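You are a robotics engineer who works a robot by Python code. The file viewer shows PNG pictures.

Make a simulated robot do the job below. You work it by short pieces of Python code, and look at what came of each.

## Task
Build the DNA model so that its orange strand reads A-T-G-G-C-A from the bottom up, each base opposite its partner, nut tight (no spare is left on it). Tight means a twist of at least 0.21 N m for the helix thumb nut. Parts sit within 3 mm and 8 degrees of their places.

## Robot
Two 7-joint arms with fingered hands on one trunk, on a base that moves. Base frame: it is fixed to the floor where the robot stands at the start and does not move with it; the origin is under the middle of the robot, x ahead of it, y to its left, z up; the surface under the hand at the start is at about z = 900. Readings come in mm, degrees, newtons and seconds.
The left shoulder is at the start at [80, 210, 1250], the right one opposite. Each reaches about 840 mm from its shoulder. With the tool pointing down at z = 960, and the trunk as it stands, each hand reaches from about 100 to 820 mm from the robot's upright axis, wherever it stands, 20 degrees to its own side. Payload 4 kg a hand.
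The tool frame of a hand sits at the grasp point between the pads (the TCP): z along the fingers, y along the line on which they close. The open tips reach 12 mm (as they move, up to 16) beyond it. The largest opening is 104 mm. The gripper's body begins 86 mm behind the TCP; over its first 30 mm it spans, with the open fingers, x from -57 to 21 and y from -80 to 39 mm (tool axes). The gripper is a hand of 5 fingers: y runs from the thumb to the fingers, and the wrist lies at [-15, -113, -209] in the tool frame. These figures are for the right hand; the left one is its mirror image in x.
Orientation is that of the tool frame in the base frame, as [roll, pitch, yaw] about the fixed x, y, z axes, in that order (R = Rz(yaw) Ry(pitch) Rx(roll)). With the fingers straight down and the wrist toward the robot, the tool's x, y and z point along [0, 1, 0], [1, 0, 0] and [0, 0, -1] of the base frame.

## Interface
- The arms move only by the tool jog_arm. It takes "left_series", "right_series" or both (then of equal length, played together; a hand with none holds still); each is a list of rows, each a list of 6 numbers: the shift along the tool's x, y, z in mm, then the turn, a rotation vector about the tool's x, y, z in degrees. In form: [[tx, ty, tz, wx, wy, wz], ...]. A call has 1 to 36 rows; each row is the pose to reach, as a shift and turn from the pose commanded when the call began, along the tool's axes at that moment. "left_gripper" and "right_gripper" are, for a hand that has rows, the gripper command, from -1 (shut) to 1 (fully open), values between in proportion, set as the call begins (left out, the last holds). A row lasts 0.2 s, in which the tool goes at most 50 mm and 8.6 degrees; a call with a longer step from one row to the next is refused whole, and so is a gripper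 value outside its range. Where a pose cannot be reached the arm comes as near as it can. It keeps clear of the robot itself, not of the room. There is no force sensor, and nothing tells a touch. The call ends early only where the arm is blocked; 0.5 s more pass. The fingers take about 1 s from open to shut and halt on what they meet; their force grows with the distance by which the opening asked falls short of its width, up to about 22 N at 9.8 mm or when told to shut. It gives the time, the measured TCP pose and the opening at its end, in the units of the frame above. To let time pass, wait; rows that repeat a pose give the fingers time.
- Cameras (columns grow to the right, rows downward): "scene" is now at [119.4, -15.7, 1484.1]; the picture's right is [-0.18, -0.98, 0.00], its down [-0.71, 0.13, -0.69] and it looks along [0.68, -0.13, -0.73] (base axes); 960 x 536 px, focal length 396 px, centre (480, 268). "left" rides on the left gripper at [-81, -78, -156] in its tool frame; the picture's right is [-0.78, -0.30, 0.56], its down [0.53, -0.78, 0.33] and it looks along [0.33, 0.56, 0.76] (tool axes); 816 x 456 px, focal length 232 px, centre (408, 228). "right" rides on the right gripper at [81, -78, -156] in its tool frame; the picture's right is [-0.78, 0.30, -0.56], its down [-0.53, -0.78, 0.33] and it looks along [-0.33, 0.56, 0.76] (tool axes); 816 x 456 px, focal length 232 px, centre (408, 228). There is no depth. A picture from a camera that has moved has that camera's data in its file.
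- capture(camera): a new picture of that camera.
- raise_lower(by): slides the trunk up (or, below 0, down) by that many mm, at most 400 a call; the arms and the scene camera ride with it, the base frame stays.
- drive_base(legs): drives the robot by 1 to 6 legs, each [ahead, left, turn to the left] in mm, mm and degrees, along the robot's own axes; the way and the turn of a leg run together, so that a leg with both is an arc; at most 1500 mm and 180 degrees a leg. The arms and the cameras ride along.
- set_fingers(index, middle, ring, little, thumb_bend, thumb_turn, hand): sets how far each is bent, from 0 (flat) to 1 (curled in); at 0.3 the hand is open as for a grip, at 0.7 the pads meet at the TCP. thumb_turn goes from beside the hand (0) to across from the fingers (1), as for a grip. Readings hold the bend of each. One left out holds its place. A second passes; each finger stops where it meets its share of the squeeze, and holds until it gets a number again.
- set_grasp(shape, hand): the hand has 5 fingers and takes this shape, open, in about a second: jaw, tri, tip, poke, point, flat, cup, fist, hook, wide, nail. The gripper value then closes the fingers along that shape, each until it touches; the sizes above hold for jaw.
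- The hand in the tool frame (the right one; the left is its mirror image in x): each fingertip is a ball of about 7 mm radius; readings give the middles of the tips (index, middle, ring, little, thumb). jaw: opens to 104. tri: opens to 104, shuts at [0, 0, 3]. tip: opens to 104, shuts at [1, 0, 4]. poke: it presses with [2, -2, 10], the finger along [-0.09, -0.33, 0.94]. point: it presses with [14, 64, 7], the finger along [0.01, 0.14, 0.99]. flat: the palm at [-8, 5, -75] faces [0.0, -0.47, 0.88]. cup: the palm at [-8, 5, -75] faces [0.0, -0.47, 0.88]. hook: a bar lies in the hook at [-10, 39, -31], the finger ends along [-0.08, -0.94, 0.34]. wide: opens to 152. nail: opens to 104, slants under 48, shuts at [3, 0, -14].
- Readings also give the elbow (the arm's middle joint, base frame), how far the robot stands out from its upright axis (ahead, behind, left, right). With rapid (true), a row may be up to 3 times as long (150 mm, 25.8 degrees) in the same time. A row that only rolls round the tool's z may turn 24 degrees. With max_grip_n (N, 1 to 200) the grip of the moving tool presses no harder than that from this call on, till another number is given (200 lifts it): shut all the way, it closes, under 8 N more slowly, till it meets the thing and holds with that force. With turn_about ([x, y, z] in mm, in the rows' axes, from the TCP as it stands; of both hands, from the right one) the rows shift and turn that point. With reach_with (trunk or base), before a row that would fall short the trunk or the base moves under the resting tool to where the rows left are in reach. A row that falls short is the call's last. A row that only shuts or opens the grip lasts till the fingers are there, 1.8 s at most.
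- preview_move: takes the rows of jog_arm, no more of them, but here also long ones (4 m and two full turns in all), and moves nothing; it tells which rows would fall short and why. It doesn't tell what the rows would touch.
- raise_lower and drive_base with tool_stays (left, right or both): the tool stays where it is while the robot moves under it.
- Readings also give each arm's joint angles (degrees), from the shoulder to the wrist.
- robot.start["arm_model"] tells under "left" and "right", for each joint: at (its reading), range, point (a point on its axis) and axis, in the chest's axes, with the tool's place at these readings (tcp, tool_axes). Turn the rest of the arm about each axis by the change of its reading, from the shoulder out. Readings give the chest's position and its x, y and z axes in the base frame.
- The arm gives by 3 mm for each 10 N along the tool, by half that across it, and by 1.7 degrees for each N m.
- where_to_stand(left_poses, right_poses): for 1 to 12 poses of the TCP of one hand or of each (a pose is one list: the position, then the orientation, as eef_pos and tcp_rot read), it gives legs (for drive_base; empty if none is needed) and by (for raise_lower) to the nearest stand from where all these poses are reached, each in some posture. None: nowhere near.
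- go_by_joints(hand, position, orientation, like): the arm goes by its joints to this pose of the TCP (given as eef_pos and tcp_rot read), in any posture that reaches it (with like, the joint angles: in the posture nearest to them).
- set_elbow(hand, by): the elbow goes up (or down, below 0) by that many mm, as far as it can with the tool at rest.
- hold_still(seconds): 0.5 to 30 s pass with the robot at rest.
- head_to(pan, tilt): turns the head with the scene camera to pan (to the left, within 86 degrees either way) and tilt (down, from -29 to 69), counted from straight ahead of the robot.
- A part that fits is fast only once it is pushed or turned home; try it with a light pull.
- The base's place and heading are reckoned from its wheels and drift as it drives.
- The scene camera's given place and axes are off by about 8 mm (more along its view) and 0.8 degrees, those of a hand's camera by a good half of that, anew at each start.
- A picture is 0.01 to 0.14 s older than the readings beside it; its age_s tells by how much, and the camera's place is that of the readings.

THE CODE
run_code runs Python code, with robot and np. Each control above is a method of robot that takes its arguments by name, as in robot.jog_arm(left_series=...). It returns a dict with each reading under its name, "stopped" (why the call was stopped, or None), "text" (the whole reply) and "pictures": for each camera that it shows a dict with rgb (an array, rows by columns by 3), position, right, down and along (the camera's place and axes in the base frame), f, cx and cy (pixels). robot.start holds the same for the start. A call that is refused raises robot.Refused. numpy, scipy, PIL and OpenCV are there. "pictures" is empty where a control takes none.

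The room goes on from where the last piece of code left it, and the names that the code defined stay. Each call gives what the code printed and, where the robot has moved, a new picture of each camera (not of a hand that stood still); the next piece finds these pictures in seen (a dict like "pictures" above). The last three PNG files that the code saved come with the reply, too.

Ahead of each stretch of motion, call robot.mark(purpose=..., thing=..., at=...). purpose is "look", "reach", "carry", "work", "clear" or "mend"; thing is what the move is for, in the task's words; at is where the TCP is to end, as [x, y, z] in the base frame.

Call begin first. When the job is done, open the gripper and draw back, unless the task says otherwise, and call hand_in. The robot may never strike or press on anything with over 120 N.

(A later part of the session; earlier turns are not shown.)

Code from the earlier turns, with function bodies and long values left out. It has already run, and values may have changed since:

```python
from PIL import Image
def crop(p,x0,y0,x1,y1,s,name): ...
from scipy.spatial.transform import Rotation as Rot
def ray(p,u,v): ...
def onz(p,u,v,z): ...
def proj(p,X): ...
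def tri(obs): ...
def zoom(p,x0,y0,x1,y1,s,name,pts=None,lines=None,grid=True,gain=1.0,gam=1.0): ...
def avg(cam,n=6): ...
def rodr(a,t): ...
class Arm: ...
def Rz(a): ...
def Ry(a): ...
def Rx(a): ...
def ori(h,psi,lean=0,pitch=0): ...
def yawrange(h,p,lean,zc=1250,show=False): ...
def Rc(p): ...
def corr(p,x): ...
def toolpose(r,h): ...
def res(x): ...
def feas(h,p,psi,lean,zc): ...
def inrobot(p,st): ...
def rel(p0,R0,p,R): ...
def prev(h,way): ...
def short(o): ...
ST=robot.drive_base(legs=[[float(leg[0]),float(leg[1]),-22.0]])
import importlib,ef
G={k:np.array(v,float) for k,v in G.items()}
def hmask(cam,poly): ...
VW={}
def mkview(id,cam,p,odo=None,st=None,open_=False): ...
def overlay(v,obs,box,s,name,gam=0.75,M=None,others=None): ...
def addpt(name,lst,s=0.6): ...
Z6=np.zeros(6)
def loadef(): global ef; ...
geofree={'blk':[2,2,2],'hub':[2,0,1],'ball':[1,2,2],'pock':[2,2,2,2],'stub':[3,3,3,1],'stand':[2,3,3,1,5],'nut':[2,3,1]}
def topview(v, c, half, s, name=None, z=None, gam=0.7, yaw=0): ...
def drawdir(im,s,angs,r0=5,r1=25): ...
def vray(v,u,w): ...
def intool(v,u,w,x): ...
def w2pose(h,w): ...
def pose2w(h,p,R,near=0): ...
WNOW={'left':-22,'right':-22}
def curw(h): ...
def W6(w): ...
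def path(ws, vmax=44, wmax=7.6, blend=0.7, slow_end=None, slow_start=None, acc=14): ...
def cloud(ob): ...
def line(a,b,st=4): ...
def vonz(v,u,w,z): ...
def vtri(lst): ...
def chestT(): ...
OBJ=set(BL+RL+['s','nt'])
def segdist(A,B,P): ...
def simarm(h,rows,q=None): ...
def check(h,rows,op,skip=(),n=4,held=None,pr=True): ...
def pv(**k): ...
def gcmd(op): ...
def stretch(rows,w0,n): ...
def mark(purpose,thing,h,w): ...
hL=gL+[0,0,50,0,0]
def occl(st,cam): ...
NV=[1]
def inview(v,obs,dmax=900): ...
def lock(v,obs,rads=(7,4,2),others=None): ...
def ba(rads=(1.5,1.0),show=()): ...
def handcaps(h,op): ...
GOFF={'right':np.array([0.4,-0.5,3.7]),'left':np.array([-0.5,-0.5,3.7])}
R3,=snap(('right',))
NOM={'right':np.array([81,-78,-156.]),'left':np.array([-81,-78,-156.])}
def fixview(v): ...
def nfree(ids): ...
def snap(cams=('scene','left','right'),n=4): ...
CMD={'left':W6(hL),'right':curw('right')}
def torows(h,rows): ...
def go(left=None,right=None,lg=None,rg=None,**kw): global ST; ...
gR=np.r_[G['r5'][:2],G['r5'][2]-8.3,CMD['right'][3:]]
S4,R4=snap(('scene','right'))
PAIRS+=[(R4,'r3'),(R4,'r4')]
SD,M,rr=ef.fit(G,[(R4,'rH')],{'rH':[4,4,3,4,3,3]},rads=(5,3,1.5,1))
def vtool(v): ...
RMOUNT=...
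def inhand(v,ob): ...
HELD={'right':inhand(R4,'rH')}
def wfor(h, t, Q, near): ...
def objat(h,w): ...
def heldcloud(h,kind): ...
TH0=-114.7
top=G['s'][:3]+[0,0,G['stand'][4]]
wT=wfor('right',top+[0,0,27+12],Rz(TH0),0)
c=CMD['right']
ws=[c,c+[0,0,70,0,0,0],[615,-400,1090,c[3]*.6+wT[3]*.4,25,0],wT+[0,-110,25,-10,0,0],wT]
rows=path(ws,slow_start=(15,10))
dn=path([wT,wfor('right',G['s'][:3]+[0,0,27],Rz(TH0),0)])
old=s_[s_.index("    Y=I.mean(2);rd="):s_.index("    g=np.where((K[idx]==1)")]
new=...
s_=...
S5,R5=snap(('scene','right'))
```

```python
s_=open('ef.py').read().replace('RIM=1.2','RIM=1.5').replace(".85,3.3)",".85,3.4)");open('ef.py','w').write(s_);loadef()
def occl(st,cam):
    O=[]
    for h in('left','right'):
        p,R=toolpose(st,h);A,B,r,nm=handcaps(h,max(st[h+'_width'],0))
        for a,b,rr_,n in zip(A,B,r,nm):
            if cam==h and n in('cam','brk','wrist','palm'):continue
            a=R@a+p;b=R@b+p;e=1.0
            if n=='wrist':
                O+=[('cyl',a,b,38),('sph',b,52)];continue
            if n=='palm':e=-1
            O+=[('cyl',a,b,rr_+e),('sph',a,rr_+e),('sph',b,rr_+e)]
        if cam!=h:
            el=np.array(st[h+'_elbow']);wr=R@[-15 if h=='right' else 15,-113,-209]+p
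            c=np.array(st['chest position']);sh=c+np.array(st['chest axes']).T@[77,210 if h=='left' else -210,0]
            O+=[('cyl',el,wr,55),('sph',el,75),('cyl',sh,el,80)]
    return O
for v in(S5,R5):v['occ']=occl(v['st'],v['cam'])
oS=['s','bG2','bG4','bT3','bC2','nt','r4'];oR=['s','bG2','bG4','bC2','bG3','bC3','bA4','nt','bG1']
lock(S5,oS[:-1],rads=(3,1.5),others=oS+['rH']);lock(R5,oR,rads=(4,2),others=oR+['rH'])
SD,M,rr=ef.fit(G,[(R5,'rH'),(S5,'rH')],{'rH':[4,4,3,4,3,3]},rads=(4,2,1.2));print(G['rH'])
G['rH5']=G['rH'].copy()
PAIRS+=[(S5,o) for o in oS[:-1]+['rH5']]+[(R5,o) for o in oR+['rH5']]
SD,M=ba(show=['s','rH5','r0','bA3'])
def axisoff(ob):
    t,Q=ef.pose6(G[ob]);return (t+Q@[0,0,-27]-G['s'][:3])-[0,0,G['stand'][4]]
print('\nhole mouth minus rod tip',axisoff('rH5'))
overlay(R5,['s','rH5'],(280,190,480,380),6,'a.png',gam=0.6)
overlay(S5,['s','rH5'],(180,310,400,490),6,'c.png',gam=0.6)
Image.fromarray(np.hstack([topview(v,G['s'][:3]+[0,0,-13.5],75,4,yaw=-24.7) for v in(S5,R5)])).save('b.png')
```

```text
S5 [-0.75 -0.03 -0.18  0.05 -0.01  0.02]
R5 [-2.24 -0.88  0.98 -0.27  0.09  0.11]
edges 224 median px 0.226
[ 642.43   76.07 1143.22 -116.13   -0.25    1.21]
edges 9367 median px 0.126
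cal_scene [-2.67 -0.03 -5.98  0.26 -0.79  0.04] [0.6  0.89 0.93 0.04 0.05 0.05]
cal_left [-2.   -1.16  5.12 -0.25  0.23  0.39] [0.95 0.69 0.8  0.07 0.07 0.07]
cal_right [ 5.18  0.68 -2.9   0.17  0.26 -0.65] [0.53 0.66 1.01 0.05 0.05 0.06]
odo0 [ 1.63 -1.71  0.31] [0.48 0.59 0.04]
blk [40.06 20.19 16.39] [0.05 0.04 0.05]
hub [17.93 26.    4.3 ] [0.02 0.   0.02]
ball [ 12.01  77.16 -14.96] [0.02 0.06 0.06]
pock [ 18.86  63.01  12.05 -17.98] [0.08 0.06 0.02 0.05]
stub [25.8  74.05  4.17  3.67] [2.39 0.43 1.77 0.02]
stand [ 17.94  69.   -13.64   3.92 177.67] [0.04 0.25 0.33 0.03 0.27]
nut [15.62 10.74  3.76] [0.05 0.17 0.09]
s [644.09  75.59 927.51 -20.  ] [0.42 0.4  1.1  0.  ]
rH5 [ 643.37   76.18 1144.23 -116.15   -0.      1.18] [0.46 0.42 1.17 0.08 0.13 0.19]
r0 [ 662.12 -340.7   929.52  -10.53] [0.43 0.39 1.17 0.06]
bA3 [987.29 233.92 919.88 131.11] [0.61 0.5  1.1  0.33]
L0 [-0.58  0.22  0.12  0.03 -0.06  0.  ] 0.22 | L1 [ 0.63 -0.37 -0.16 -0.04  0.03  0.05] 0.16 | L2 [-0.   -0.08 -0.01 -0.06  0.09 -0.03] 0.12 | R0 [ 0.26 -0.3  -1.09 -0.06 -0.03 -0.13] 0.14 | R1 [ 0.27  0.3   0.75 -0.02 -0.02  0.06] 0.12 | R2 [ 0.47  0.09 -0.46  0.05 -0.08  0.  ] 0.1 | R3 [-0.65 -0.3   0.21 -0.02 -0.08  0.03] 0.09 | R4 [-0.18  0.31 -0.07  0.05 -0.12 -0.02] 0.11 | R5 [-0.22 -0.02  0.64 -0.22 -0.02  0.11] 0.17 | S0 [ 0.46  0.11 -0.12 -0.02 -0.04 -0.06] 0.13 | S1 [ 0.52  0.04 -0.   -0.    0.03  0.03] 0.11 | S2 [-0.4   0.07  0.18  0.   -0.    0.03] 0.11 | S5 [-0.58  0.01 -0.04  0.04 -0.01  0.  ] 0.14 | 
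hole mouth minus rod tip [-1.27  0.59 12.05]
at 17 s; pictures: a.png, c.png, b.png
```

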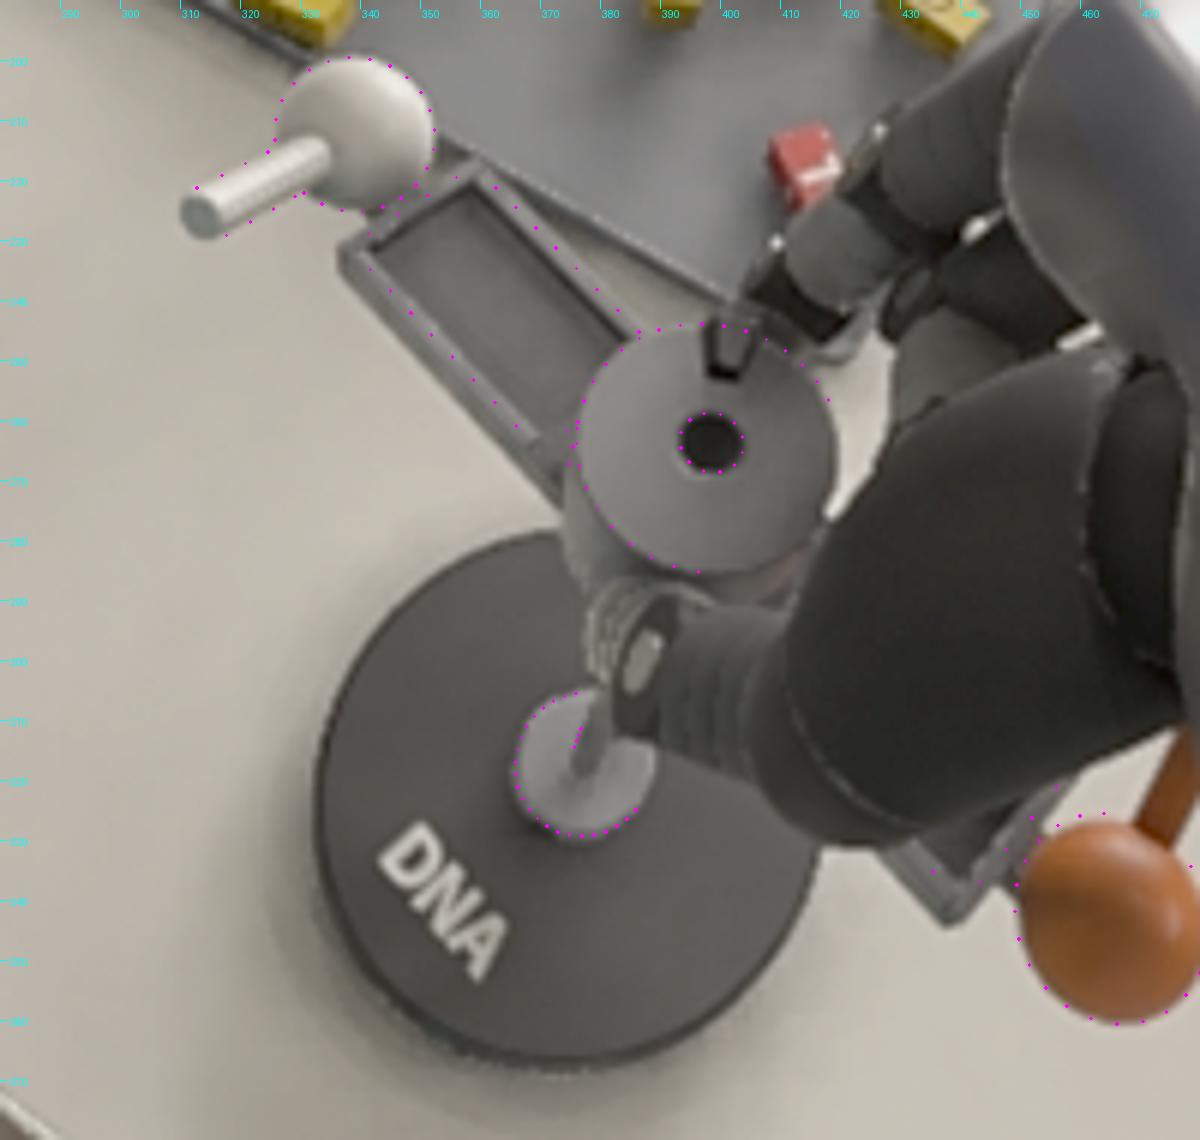

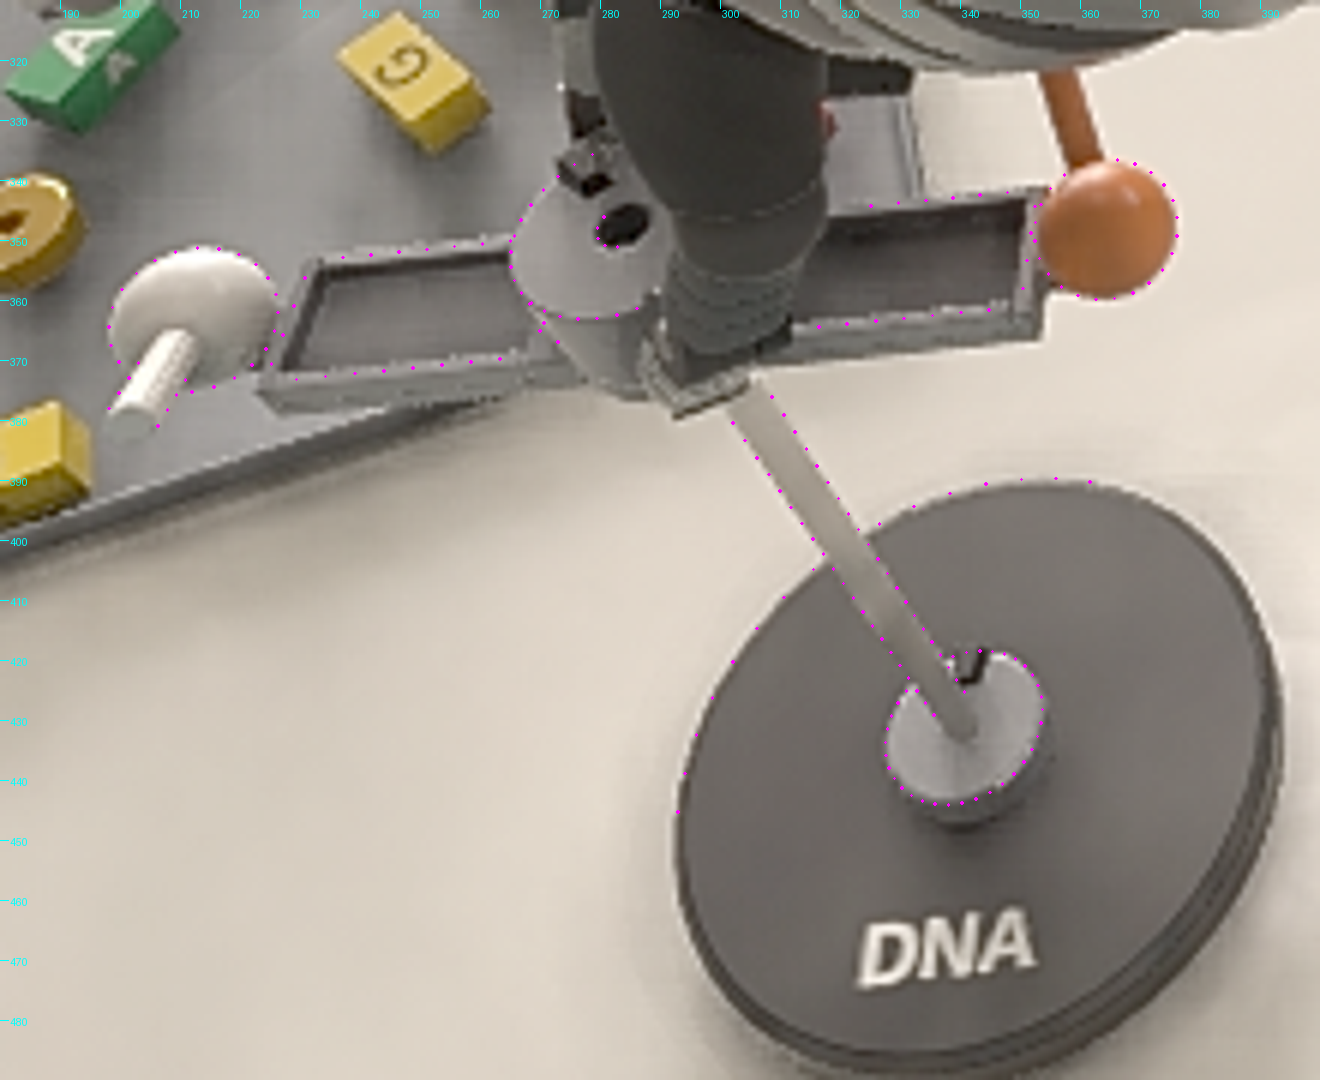

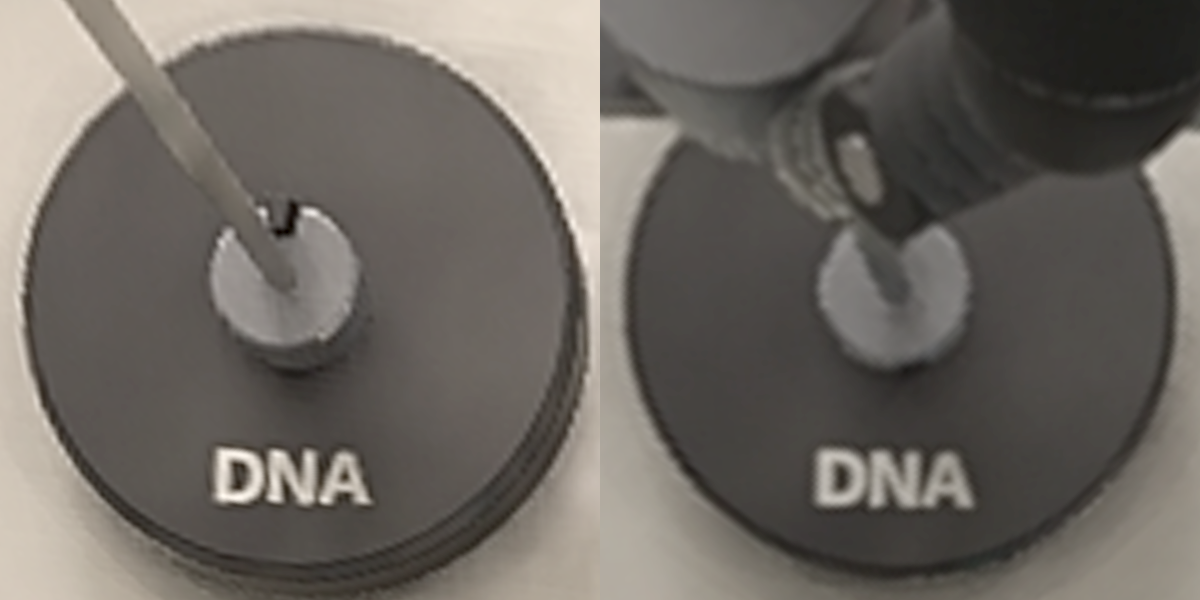

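```python
s_=open('ef.py').read()
old=s_[s_.index("        L+=[seg((s*x0,pw,pz)"):s_.index("        O+=[('sph',o,br)")]
new='''        wi,wo,xi0,xi1,xo,zb=G['arm'];D=np.linalg.norm(c-[s*41,0,pz]);sc=FOC[0]/D;near=sc>.8
        L+=[seg((s*x0,pw,pz),(s*x1,pw,pz),8,1,ok=not near),seg((s*x0,-pw,pz),(s*x1,-pw,pz),8,1,ok=not near),seg((s*x1,-pw,pz),(s*x1,pw,pz),4,1,.15,ok=not near)]
        for y in(1,-1):
            vis=c[1]*y>wo;wpx=abs(c[1]-y*wo)/D*(pz-zb)*sc
            L+=[seg((s*xi0,y*wo,pz),(s*xo,y*wo,pz),8,ok=near and((not vis) or wpx>3.2)),seg((s*xi0,y*wo,zb),(s*xo,y*wo,zb),8,ok=bool(near and vis)),seg((s*xi0,y*wi,pz),(s*xi1,y*wi,pz),8,ok=near)]
        L+=[seg((s*xi1,-wi,pz),(s*xi1,wi,pz),5,ok=near),seg((s*xi0,-wi,pz),(s*xi0,wi,pz),4,ok=near)]
'''
s_=s_.replace(old,new).replace("    t,R=objpose(G,ob,v);c=R.T@(cp[0]-t);(P","    FOC[0]=v['f'];t,R=objpose(G,ob,v);c=R.T@(cp[0]-t);(P").replace("'r':['hub','ball','pock','stub']","'r':['hub','ball','pock','stub','arm']")+"\nFOC=[232.]\n"
open('ef.py','w').write(s_);loadef()
G['arm']=np.array([10.45,13.5,20.4,61.5,64.5,-26.]);geofree['arm']=[.5,.5,1,1,0,2];G['hub'][1]=27
SD,M,rr=ef.fit(G,[(R5,'rH5'),(S5,'rH5')],{'rH5':[4,4,3,4,3,3],'arm':[0,0,0,0,0,3]},rads=(2.5,2,1.2));print(G['rH5'],G['arm'])
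SD,M=ba(show=['s','rH5','r0','bA3'])
print('\nhole mouth minus rod tip',axisoff('rH5'))
overlay(R5,['s','rH5'],(300,190,490,370),7,'a.png',gam=0.6,M=M)
overlay(S5,['s','rH5'],(190,310,390,400),7,'c.png',gam=0.6,M=M)
```

```text
edges 293 median px 0.187
[ 643.39   76.18 1144.14 -116.17    0.08    1.32] [ 10.45  13.5   20.4   61.5   64.5  -26.77]
edges 9582 median px 0.126
cal_scene [-2.65 -0.09 -6.03  0.26 -0.79  0.05] [0.6  0.89 0.93 0.04 0.05 0.05]
cal_left [-2.07 -1.22  5.04 -0.25  0.22  0.39] [0.95 0.69 0.8  0.07 0.07 0.07]
cal_right [ 5.24  0.63 -2.95  0.17  0.26 -0.65] [0.53 0.66 1.01 0.05 0.05 0.06]
odo0 [ 1.6  -1.72  0.31] [0.48 0.59 0.04]
blk [40.06 20.19 16.39] [0.05 0.04 0.05]
hub [17.94 27.    4.31] [0.02 0.   0.02]
ball [ 12.01  77.17 -14.96] [0.02 0.06 0.06]
pock [ 18.87  63.04  12.06 -18.03] [2.   0.09 0.03 0.05]
stub [25.78 74.02  4.17  3.69] [2.39 0.42 1.77 0.02]
stand [ 17.94  69.01 -13.64   3.93 177.63] [0.04 0.25 0.33 0.03 0.27]
nut [15.62 10.74  3.76] [0.05 0.17 0.09]
arm [ 10.59  13.52  20.51  61.45  64.5  -26.49] [0.02 0.02 0.06 0.06 0.   0.15]
s [644.1   75.58 927.61 -20.  ] [0.42 0.4  1.1  0.  ]
rH5 [ 643.46   76.15 1144.22 -116.17    0.16    1.42] [0.46 0.41 1.17 0.08 0.12 0.18]
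r0 [ 662.13 -340.73  929.58  -10.54] [0.43 0.39 1.17 0.06]
bA3 [987.33 233.91 919.99 131.11] [0.61 0.5  1.1  0.33]
L0 [-0.58  0.23  0.12  0.03 -0.06  0.  ] 0.22 | L1 [ 0.63 -0.38 -0.15 -0.04  0.03  0.05] 0.16 | L2 [-0.01 -0.09 -0.01 -0.06  0.09 -0.03] 0.12 | R0 [ 0.26 -0.31 -1.08 -0.06 -0.03 -0.12] 0.14 | R1 [ 0.26  0.27  0.73 -0.02 -0.02  0.07] 0.12 | R2 [ 0.47  0.09 -0.44  0.06 -0.07 -0.01] 0.09 | R3 [-0.64 -0.29  0.22 -0.01 -0.08  0.03] 0.1 | R4 [-0.19  0.32 -0.06  0.06 -0.12 -0.03] 0.1 | R5 [-0.2   0.01  0.64 -0.22 -0.03  0.12] 0.17 | S0 [ 0.45  0.12 -0.14 -0.02 -0.04 -0.06] 0.13 | S1 [ 0.52  0.02  0.02 -0.    0.03  0.03] 0.11 | S2 [-0.41  0.06  0.19  0.   -0.    0.03] 0.1 | S5 [-0.57  0.01 -0.05  0.04 -0.01  0.01] 0.16 | 
hole mouth minus rod tip [-1.31  0.64 11.99]
at 17 s; pictures: a.png, c.png
```

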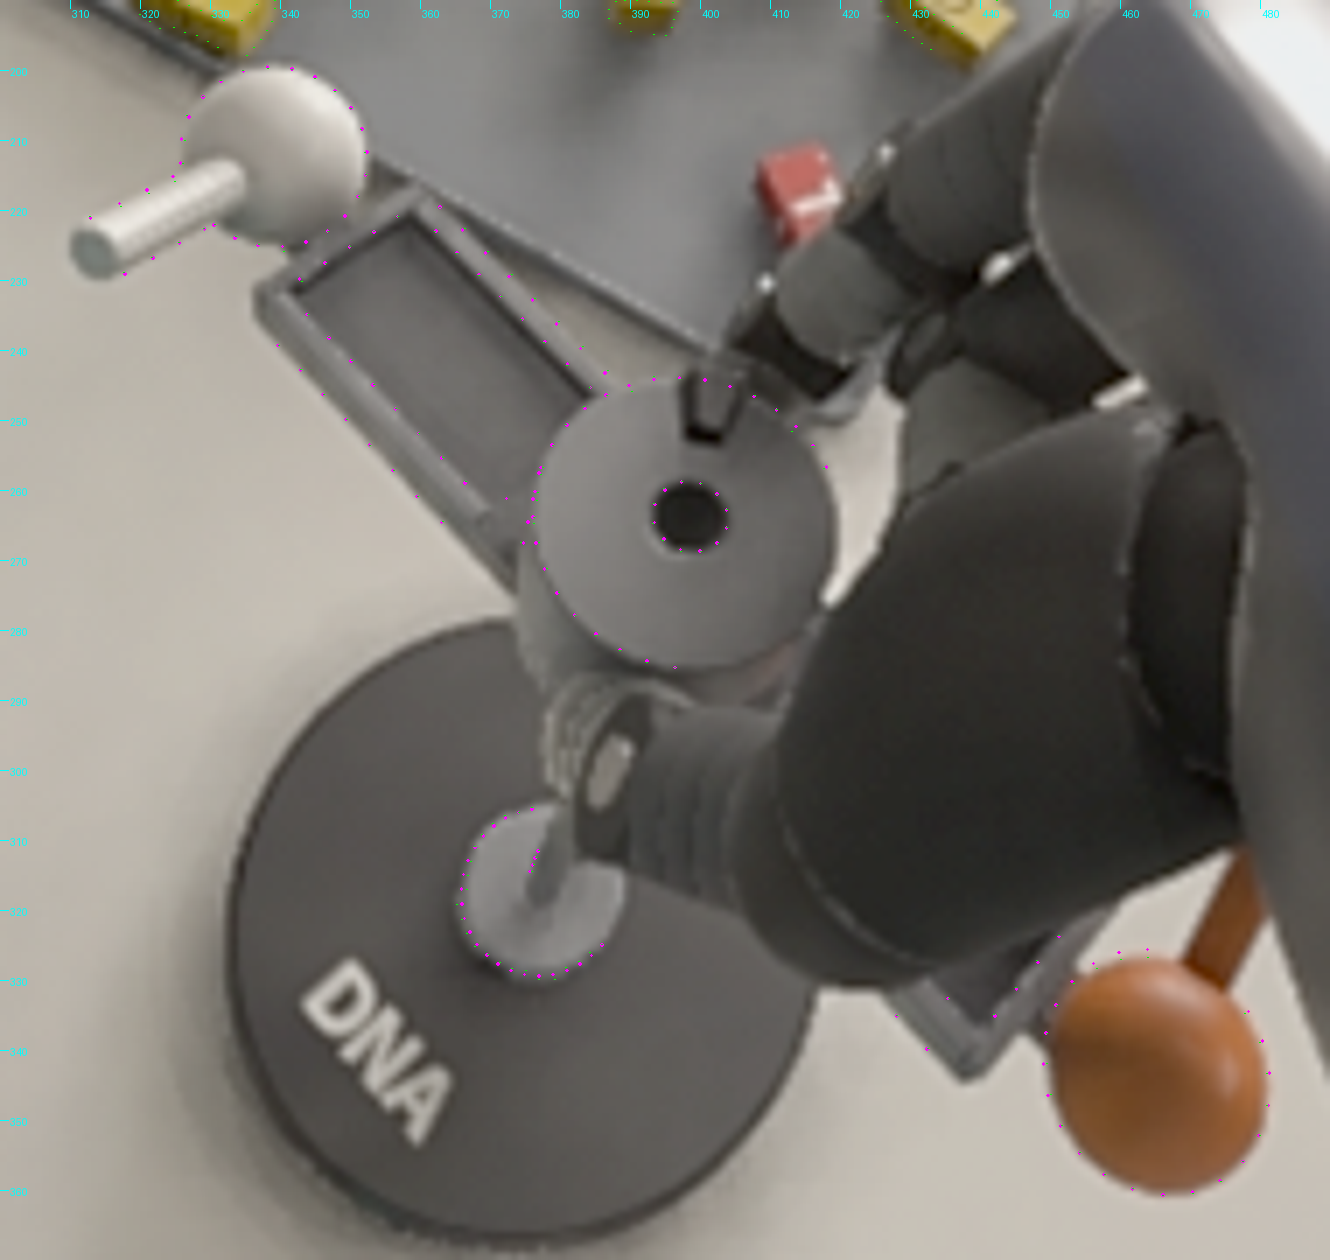

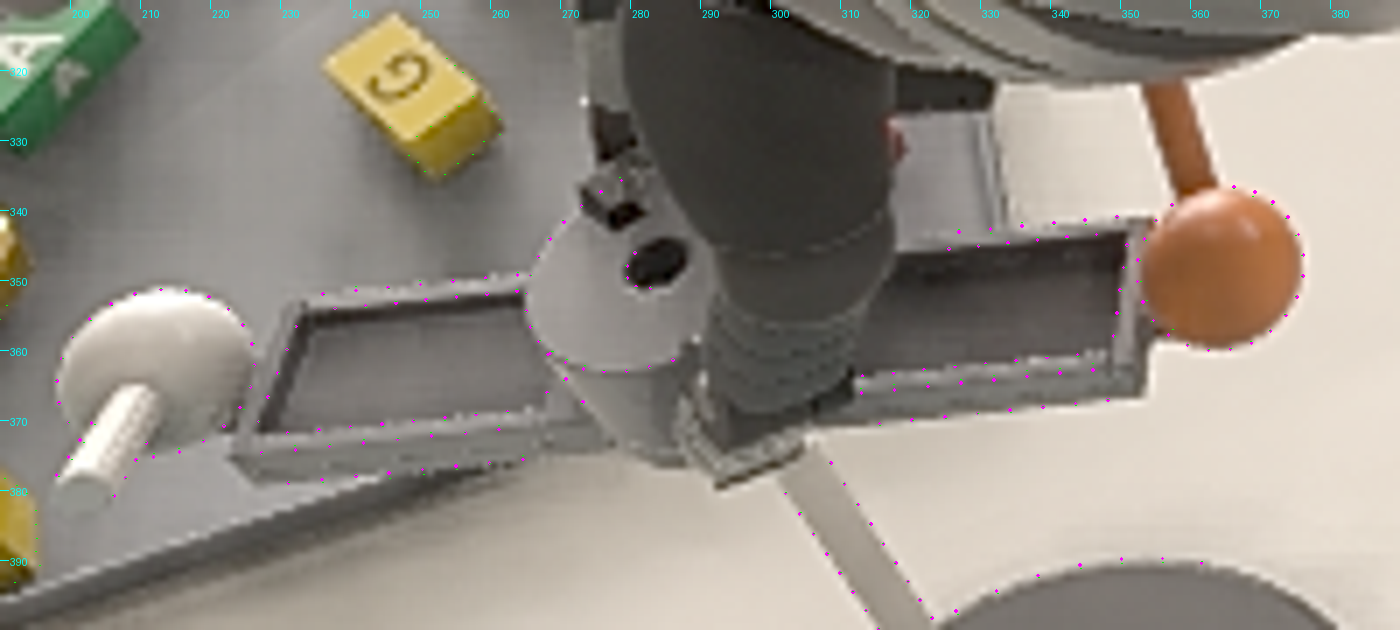

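```python
for v in(R5,S5):
    G['rH']=G['rH5'].copy()
    SD,M2,rr=ef.fit(G,[(v,'rH')],{'rH':[4,4,4,4,4,4]},rads=(3,2.5,2,1.5));print(v['id'],G['rH'],SD['rH'],axisoff('rH'))
    if v is R5:overlay(R5,['s','rH'],(300,190,490,370),7,'a.png',gam=0.6,M=M2)
    else:overlay(S5,['s','rH'],(190,310,390,400),7,'c.png',gam=0.6,M=M2)
```

```text
edges 135 median px 0.175
R5 [ 643.44   76.1  1144.16 -116.17    0.2     1.35] [0.08 0.08 0.14 0.07 0.16 0.21] [-1.3   0.62 11.93]
edges 163 median px 0.203
S5 [ 644.42   76.28 1143.03 -115.97    0.49    1.46] [0.43 0.09 0.56 0.13 0.19 0.25] [-0.37  0.93 10.8 ]
at 17 s; pictures: a.png, c.png
```

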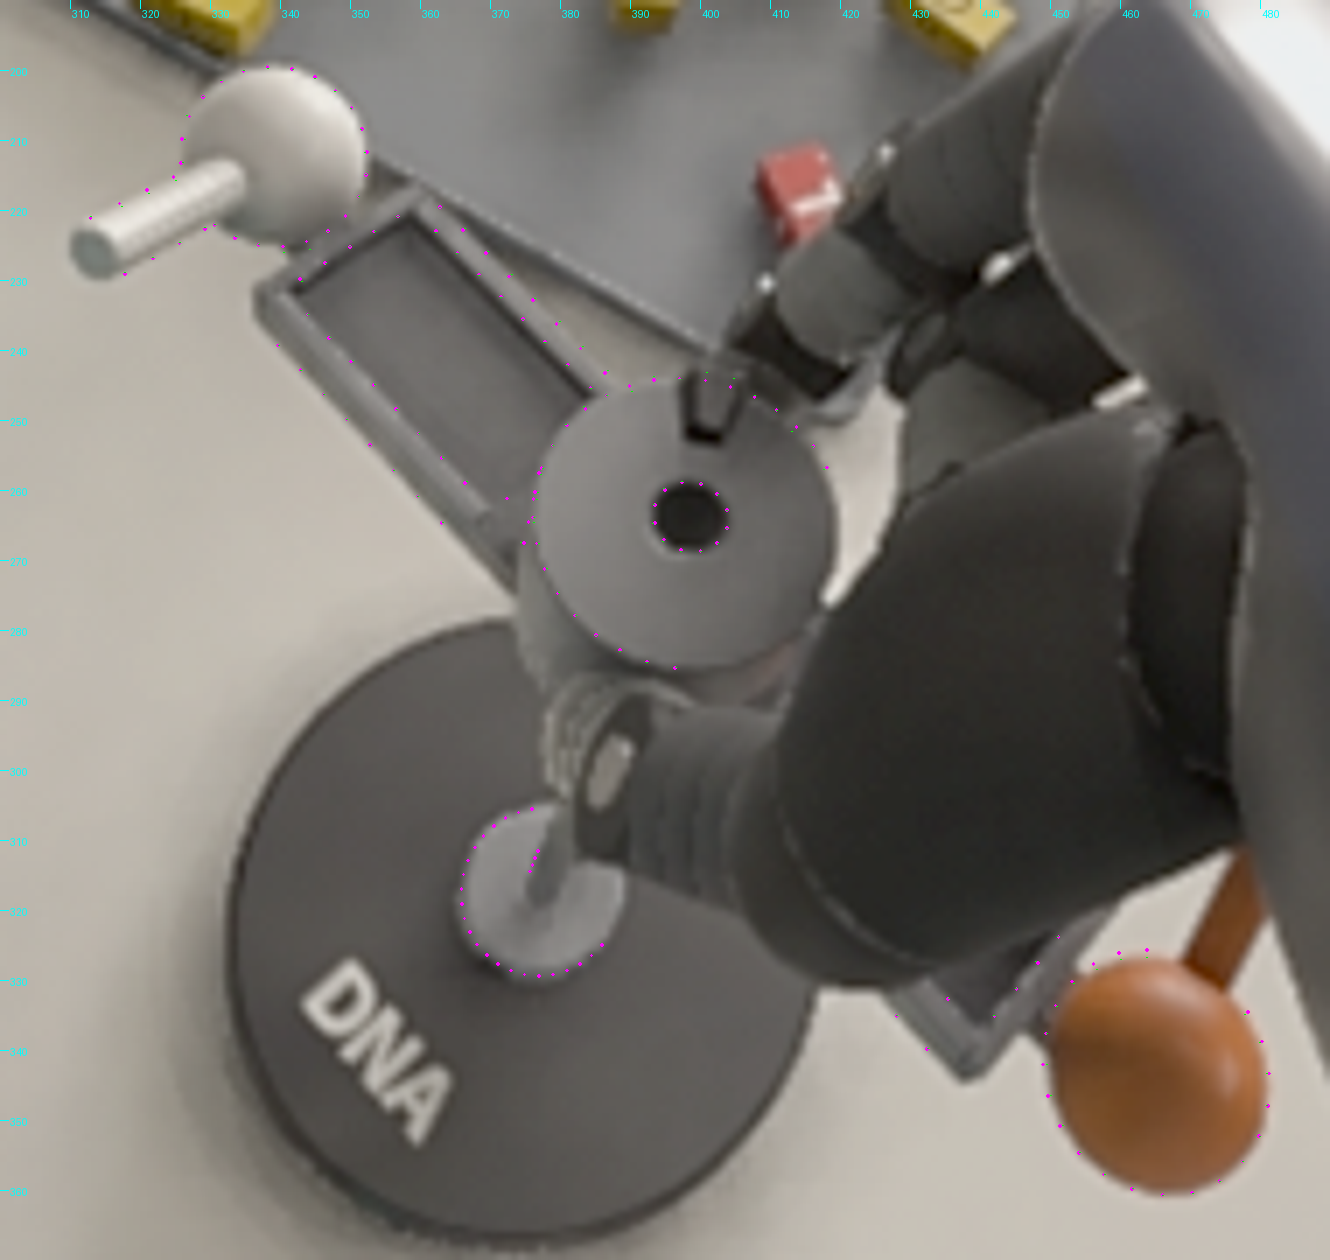

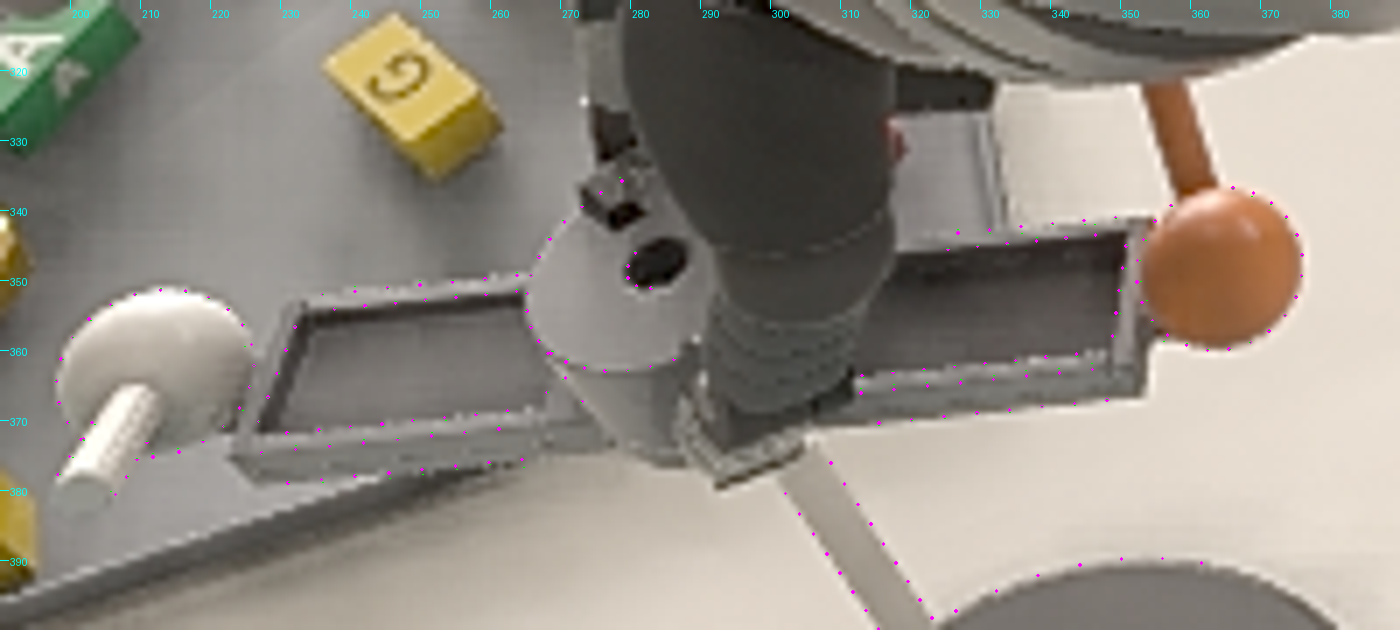

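```python
s_=open('ef.py').read()
s_=s_.replace("    idx=idx[good];E=U[idx]","""    if GAM[0]!=1:
        Il=(np.clip(I,0,None)/255)**GAM[0];gl=np.zeros(I.shape[:2]);gl[:,3:-3]=np.sqrt(((Il[:,6:]-Il[:,:-6])**2).mean(2));j2=j.copy()
        for _ in range(4):
            j2=np.clip(j2,1,len(s)-2);j2=j2+np.stack([gl[r,j2-1],gl[r,j2]+1e-9,gl[r,j2+1]]).argmax(0)-1
        j2=np.clip(j2,1,len(s)-2);a2,b2,c2=gl[r,j2-1],gl[r,j2],gl[r,j2+1];d2=s[j2]+st*np.clip(.5*(a2-c2)/np.minimum(a2-2*b2+c2,-1e-9),-1,1)
        d=np.where(K[idx]==1,d,d2)
    idx=idx[good];E=U[idx]""")+"\nGAM=[1.0]\n"
open('ef.py','w').write(s_);loadef()
import copy
Gs=copy.deepcopy(G)
for gam in(1.6,2.2):
    ef.GAM[0]=gam;print('GAM',gam)
    SD,M=ba(rads=(1.3,1.1),show=['s','rH5']);print('\nhole mouth minus rod tip',axisoff('rH5'))
```

```text
GAM 1.6
edges 9644 median px 0.113
cal_scene [-2.53  0.06 -6.07  0.29 -0.79  0.07] [0.6  0.89 0.93 0.04 0.05 0.05]
cal_left [-2.09 -1.22  4.72 -0.21  0.2   0.37] [0.95 0.69 0.8  0.07 0.07 0.07]
cal_right [ 5.32  0.81 -3.23  0.19  0.27 -0.6 ] [0.53 0.66 1.   0.05 0.05 0.06]
odo0 [ 1.71 -1.55  0.31] [0.48 0.59 0.04]
blk [39.97 20.01 16.71] [0.05 0.04 0.06]
hub [17.81 27.    4.51] [0.02 0.   0.02]
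ball [ 11.89  77.15 -15.04] [0.02 0.06 0.06]
pock [ 18.87  63.04  12.05 -18.03] [2.   0.09 0.03 0.05]
stub [25.85 74.03  4.08  3.57] [2.39 0.43 1.76 0.02]
stand [ 17.79  69.1  -13.56   3.95 177.15] [0.04 0.25 0.33 0.03 0.27]
nut [15.53 11.17  3.94] [0.05 0.17 0.09]
arm [ 10.63  13.42  20.45  61.52  64.5  -26.79] [0.02 0.02 0.06 0.06 0.   0.16]
s [644.3   75.54 927.9  -20.  ] [0.42 0.4  1.1  0.  ]
rH5 [ 643.07   76.05 1144.91 -116.3     0.02    1.36] [0.46 0.41 1.16 0.07 0.12 0.17]
L0 [-0.58  0.21 -0.03  0.03 -0.04 -0.01] 0.16 | L1 [ 0.57 -0.36 -0.11 -0.02  0.01  0.05] 0.13 | L2 [ 0.06 -0.06  0.1  -0.06  0.06 -0.02] 0.13 | R0 [ 0.29 -0.27 -1.12 -0.1  -0.02 -0.12] 0.13 | R1 [ 0.22  0.27  0.73 -0.03 -0.02  0.07] 0.11 | R2 [ 0.46  0.09 -0.51  0.07 -0.08 -0.01] 0.1 | R3 [-0.63 -0.3   0.17  0.01 -0.09  0.03] 0.1 | R4 [-0.19  0.32 -0.07  0.04 -0.14 -0.03] 0.11 | R5 [-0.2  -0.04  0.79 -0.22 -0.05  0.12] 0.14 | S0 [ 0.41  0.09 -0.18 -0.03 -0.04 -0.06] 0.11 | S1 [ 0.52  0.05  0.07 -0.    0.03  0.03] 0.1 | S2 [-0.43  0.06  0.26  0.01 -0.    0.03] 0.1 | S5 [-0.51 -0.   -0.13  0.05 -0.01  0.  ] 0.14 | 
hole mouth minus rod tip [-1.88  0.52 12.86]
GAM 2.2
edges 9650 median px 0.115
cal_scene [-2.49  0.14 -6.11  0.31 -0.8   0.09] [0.6  0.89 0.93 0.04 0.05 0.05]
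cal_left [-2.13 -1.25  4.39 -0.17  0.17  0.36] [0.95 0.69 0.8  0.07 0.07 0.07]
cal_right [ 5.34  0.93 -3.46  0.21  0.28 -0.58] [0.53 0.66 1.   0.05 0.05 0.06]
odo0 [ 1.84 -1.43  0.31] [0.48 0.59 0.04]
blk [39.88 19.86 16.95] [0.05 0.04 0.06]
hub [17.71 27.    4.63] [0.02 0.   0.02]
ball [ 11.79  77.13 -15.1 ] [0.02 0.06 0.06]
pock [ 18.87  63.03  12.05 -18.02] [2.   0.09 0.03 0.05]
stub [25.86 74.03  4.01  3.47] [2.39 0.43 1.76 0.02]
stand [ 17.63  69.11 -13.49   3.96 176.78] [0.05 0.25 0.33 0.03 0.27]
nut [15.44 11.46  4.07] [0.05 0.17 0.09]
arm [ 10.67  13.34  20.4   61.54  64.5  -26.95] [0.02 0.02 0.06 0.06 0.   0.16]
s [644.48  75.51 928.25 -20.  ] [0.42 0.4  1.1  0.  ]
rH5 [ 642.75   75.97 1145.46 -116.38   -0.05    1.3 ] [0.46 0.41 1.16 0.07 0.12 0.17]
L0 [-0.56  0.19 -0.13  0.03 -0.   -0.02] 0.14 | L1 [ 0.51 -0.34 -0.05 -0.01 -0.01  0.04] 0.12 | L2 [ 0.08 -0.04  0.15 -0.05  0.03 -0.01] 0.15 | R0 [ 0.33 -0.25 -1.12 -0.11 -0.   -0.13] 0.12 | R1 [ 0.18  0.29  0.74 -0.03 -0.03  0.06] 0.11 | R2 [ 0.46  0.09 -0.59  0.09 -0.08 -0.01] 0.1 | R3 [-0.62 -0.31  0.12  0.02 -0.09  0.03] 0.1 | R4 [-0.18  0.33 -0.06  0.02 -0.14 -0.03] 0.1 | R5 [-0.2  -0.08  0.89 -0.21 -0.07  0.12] 0.14 | S0 [ 0.34  0.08 -0.19 -0.04 -0.04 -0.05] 0.12 | S1 [ 0.53  0.05  0.12 -0.    0.03  0.03] 0.11 | S2 [-0.42  0.05  0.32  0.01 -0.    0.03] 0.11 | S5 [-0.46 -0.   -0.24  0.05 -0.01  0.  ] 0.13 | 
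hole mouth minus rod tip [-2.34  0.43 13.43]
at 17 s; pictures: none, as the robot has not moved
```

```python
ef.GAM[0]=1.3
SD,M=ba(rads=(1.3,1.1),show=['s','rH5']);print('\n',axisoff('rH5'))
TH0=-114.8
HELD['right']=inhand(R5,'rH5')
print('tool by view',pose2w('right',*vtool(R5),0),'read',curw('right'),'cmd',CMD['right'])
top=G['s'][:3]+[0,0,G['stand'][4]]
w=wfor('right',top+[0,0,27+3.5],Rz(TH0),0);print(w)
go(right=[CMD['right']+(w-CMD['right'])*t for t in(.5,.9,1)])
def measure(h,kind,static,name=None,cams=None,show=True,prior=[3,3,3,3,3,3],rads=(4,2,1.2),box=None):
    vs=snap(cams or ('scene',h));vh=[v for v in vs if v['cam']==h][0]
    name=name or kind+'H'+str(NV[0]);G[name]=objat(h,curw(h));oth=list(OBJ)+[name]
    pairs=[]
    for v in vs:
        st_=inview(v,static)
        ef.fit(G,[(v,o) for o in st_],{'n_'+v['id']:([1.5,1.5,1.5,.2,.2,.2],Z6)},rads=(3,1.5),others=oth,verbose=False);pairs+=[(v,o) for o in st_]
    G[name]=objat(h,pose2w(h,*vtool(vh),WNOW[h]))
    ef.fit(G,[(v,name) for v in vs],{name:prior},rads=rads,others=oth,verbose=False)
    pairs+=[(v,name) for v in vs];fr=nfree([v['id'] for v in vs]);fr[name]=prior
    SD,M,rr=ef.fit(G,pairs,fr,rads=(1.3,1.1),others=oth)
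    old=HELD[h];HELD[h]=inhand(vh,name)
    print(name,G[name],'sd',SD[name],'\n slip in hand',HELD[h][0]-old[0],Rot.from_matrix(HELD[h][1]@old[1].T).as_rotvec(degrees=True),'\n n',[G['n_'+v['id']] for v in vs],'\n tool-cmd',pose2w(h,*vtool(vh),WNOW[h])-CMD[h])
    if show:
        for v,fn in zip(vs,('a.png','b.png','c.png')):
            u=ef.pj(v,ef.campose(v,G),G[name][:3]);hw,hh=box or (100,85)
            overlay(v,[name]+[o for o in static if o[0] in 'sr' or o.startswith('bP')],(u[0]-hw,u[1]-hh,u[0]+hw,u[1]+hh),5,fn,gam=0.65,others=oth)
    return name,vs,pairs
STATIC=['s','bG2','bG4','bC2','bG3','bC3','bA4','nt','bG1','bT3','bC1']
nm,vs,pairs=measure('right','r',STATIC);print('mouth-tip',axisoff(nm))
```

```text
edges 9627 median px 0.119
cal_scene [-2.64 -0.14 -6.18  0.27 -0.79  0.06] [0.6  0.89 0.93 0.04 0.05 0.05]
cal_left [-2.13 -1.29  4.8  -0.23  0.21  0.39] [0.95 0.69 0.8  0.07 0.07 0.07]
cal_right [ 5.32  0.67 -3.3   0.18  0.27 -0.62] [0.53 0.66 1.   0.05 0.05 0.06]
odo0 [ 1.73 -1.63  0.31] [0.48 0.59 0.04]
blk [40.   20.09 16.58] [0.05 0.04 0.05]
hub [17.87 27.    4.43] [0.02 0.   0.02]
ball [ 11.95  77.15 -15.  ] [0.02 0.06 0.06]
pock [ 18.88  63.03  12.05 -18.03] [2.   0.09 0.03 0.05]
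stub [25.81 74.02  4.12  3.62] [2.39 0.43 1.76 0.02]
stand [ 17.85  69.04 -13.58   3.94 177.35] [0.04 0.25 0.33 0.03 0.27]
nut [15.57 11.01  3.87] [0.05 0.17 0.09]
arm [ 10.61  13.46  20.47  61.48  64.5  -26.67] [0.02 0.02 0.06 0.06 0.   0.16]
s [644.26  75.57 927.89 -20.  ] [0.42 0.4  1.1  0.  ]
rH5 [ 643.17   76.09 1144.86 -116.25    0.05    1.35] [0.46 0.41 1.17 0.07 0.12 0.17]
L0 [-0.57  0.21  0.03  0.03 -0.05 -0.01] 0.18 | L1 [ 0.6  -0.36 -0.12 -0.03  0.01  0.05] 0.14 | L2 [ 0.03 -0.07  0.06 -0.06  0.08 -0.02] 0.12 | R0 [ 0.28 -0.29 -1.13 -0.09 -0.02 -0.12] 0.13 | R1 [ 0.25  0.25  0.72 -0.03 -0.02  0.07] 0.11 | R2 [ 0.47  0.1  -0.47  0.06 -0.07 -0.  ] 0.1 | R3 [-0.64 -0.29  0.19  0.   -0.08  0.03] 0.1 | R4 [-0.2   0.33 -0.07  0.05 -0.14 -0.03] 0.1 | R5 [-0.2  -0.01  0.76 -0.22 -0.04  0.11] 0.15 | S0 [ 0.42  0.11 -0.15 -0.03 -0.04 -0.06] 0.12 | S1 [ 0.54  0.05  0.04 -0.    0.03  0.03] 0.11 | S2 [-0.41  0.05  0.23  0.   -0.    0.03] 0.1 | S5 [-0.56  0.01 -0.09  0.05 -0.01  0.  ] 0.15 | 
 [-1.72  0.54 12.63]
tool by view [ 641.52   76.01 1133.03    0.41   24.54    0.51] read [ 641.47   76.11 1133.11    0.17   24.7     0.36] cmd [ 641.71   74.02 1132.52    0.53   24.78    0.19]
[ 642.89   75.44 1123.87    1.86   24.48   -0.84]
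right t 18.2 at [ 644.5   74.3 1125.2    1.8   24.3   -0.6] err [ 1.6 -1.2  1.3 -0.  -0.2  0.2] width 28.1 q [  1.  70. -58. 109.  48. -92.  73.]
['S6', 'R6']
edges 792 median px 0.155
rH6 [ 644.95   77.05 1136.51 -116.44    0.28    0.83] sd [0.17 0.11 0.25 0.06 0.11 0.16] 
 slip in hand [0.41 0.03 0.07] [-0.1   0.55  1.61] 
 n [array([-0.2 ,  0.  ,  0.38,  0.04,  0.04,  0.  ]), array([-0.67,  1.61, -0.41, -0.04, -0.11, -0.05])] 
 tool-cmd [ 0.63  1.02  0.67 -0.13 -0.27  0.26]
mouth-tip [0.3  1.61 4.28]
at 18 s; pictures: scene, right, a.png, b.png
```

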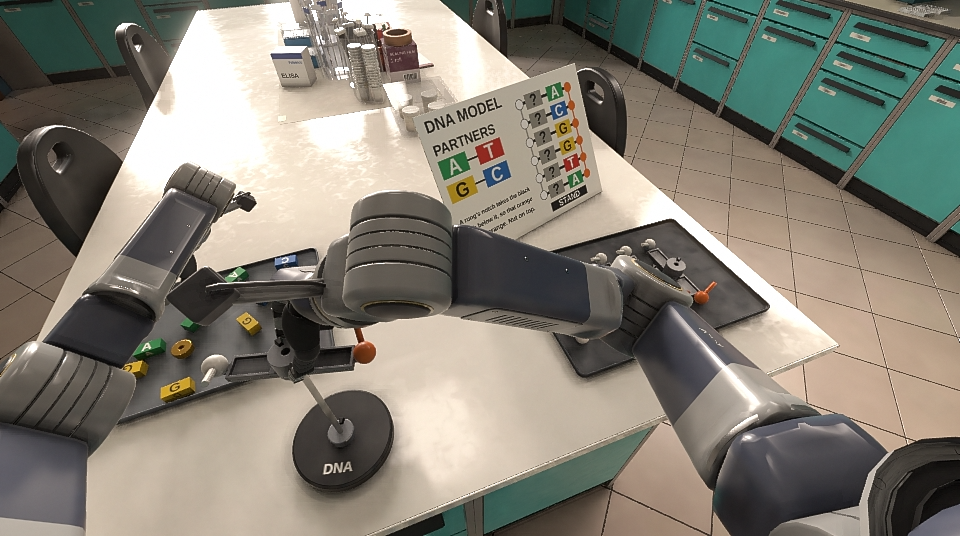

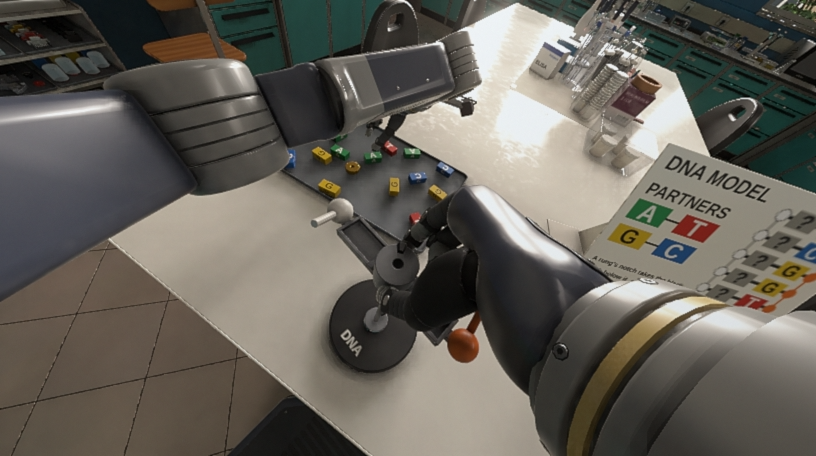

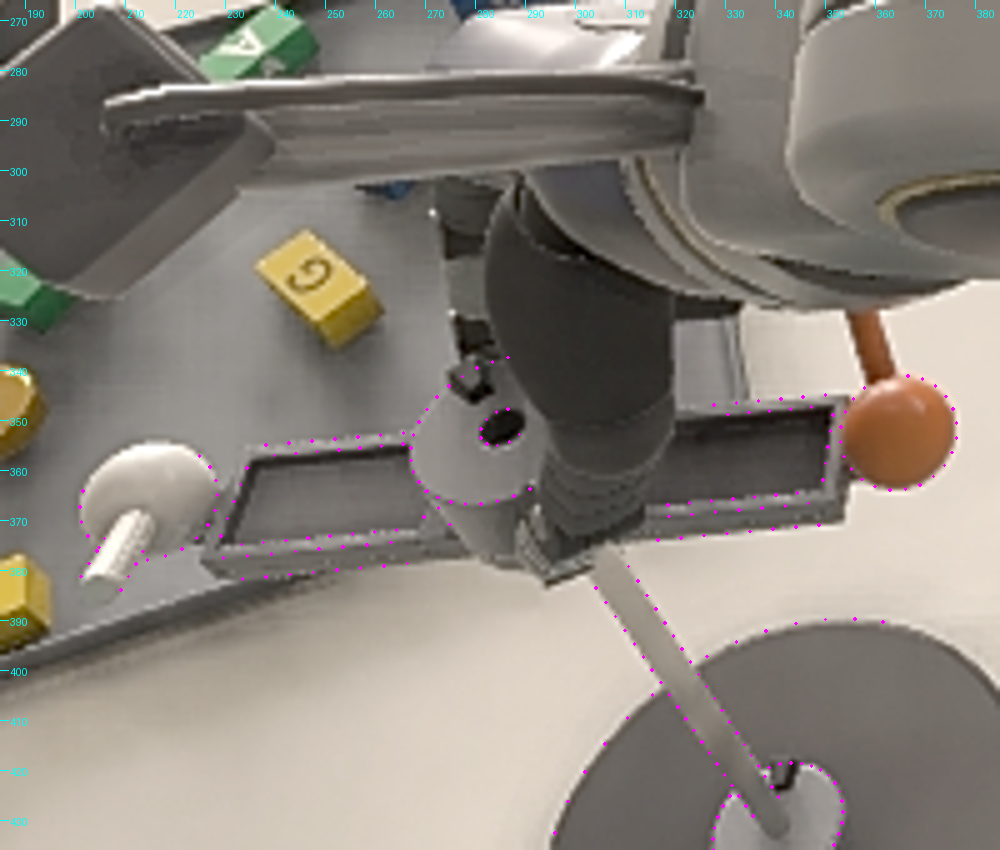

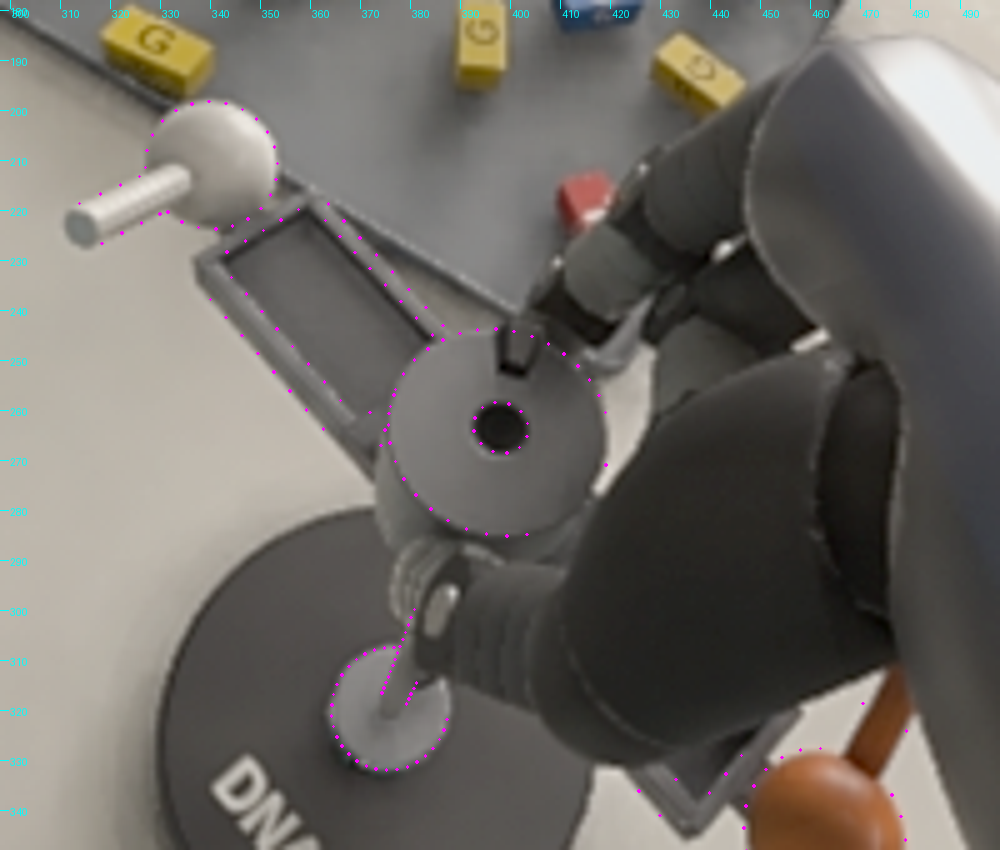

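```python
c=CMD['right'].copy();d=np.array([-0.1,-1.4,0,0,0,0]);dz=np.array([0,0,-1,0,0,0.])
mark('carry','first rung','right',c+d+dz*10)
go(right=[c+d+dz*1,c+d+dz*2.5,c+d+dz*5,c+d+dz*7.5,c+d+dz*10])
print(ST['right_fingertips'])
nm,vs,pairs=measure('right','r',STATIC);print('mouth-tip',axisoff(nm))
```

```text
right t 19.5 at [ 642.5   73.  1115.2    1.7   24.4   -0.6] err [-0.3 -1.1  1.3 -0.2 -0.1  0.2] width 27.9 q [  1.  68. -60. 110.  46. -91.  73.]
[[0.6, 21.6, 4.8], [-10.1, -3.1, -58.9], [-26.1, -5.4, -64.2], [-36.6, -6.3, -70.3], [1.1, -21.3, 2.7]]
['S7', 'R7']
edges 794 median px 0.158
rH7 [ 643.92   75.15 1127.41 -116.67    1.27    0.71] sd [0.17 0.11 0.26 0.06 0.12 0.17] 
 slip in hand [-0.12  0.22 -0.12] [-0.14  0.9   0.12] 
 n [array([-0.83, -0.18,  0.1 ,  0.04, -0.01,  0.02]), array([-0.61,  0.64,  0.61, -0.15,  0.03, -0.1 ])] 
 tool-cmd [-0.51  0.7   1.51 -0.21 -0.19  0.19]
mouth-tip [-0.68  0.18 -4.82]
at 20 s; pictures: scene, right, a.png, b.png
```

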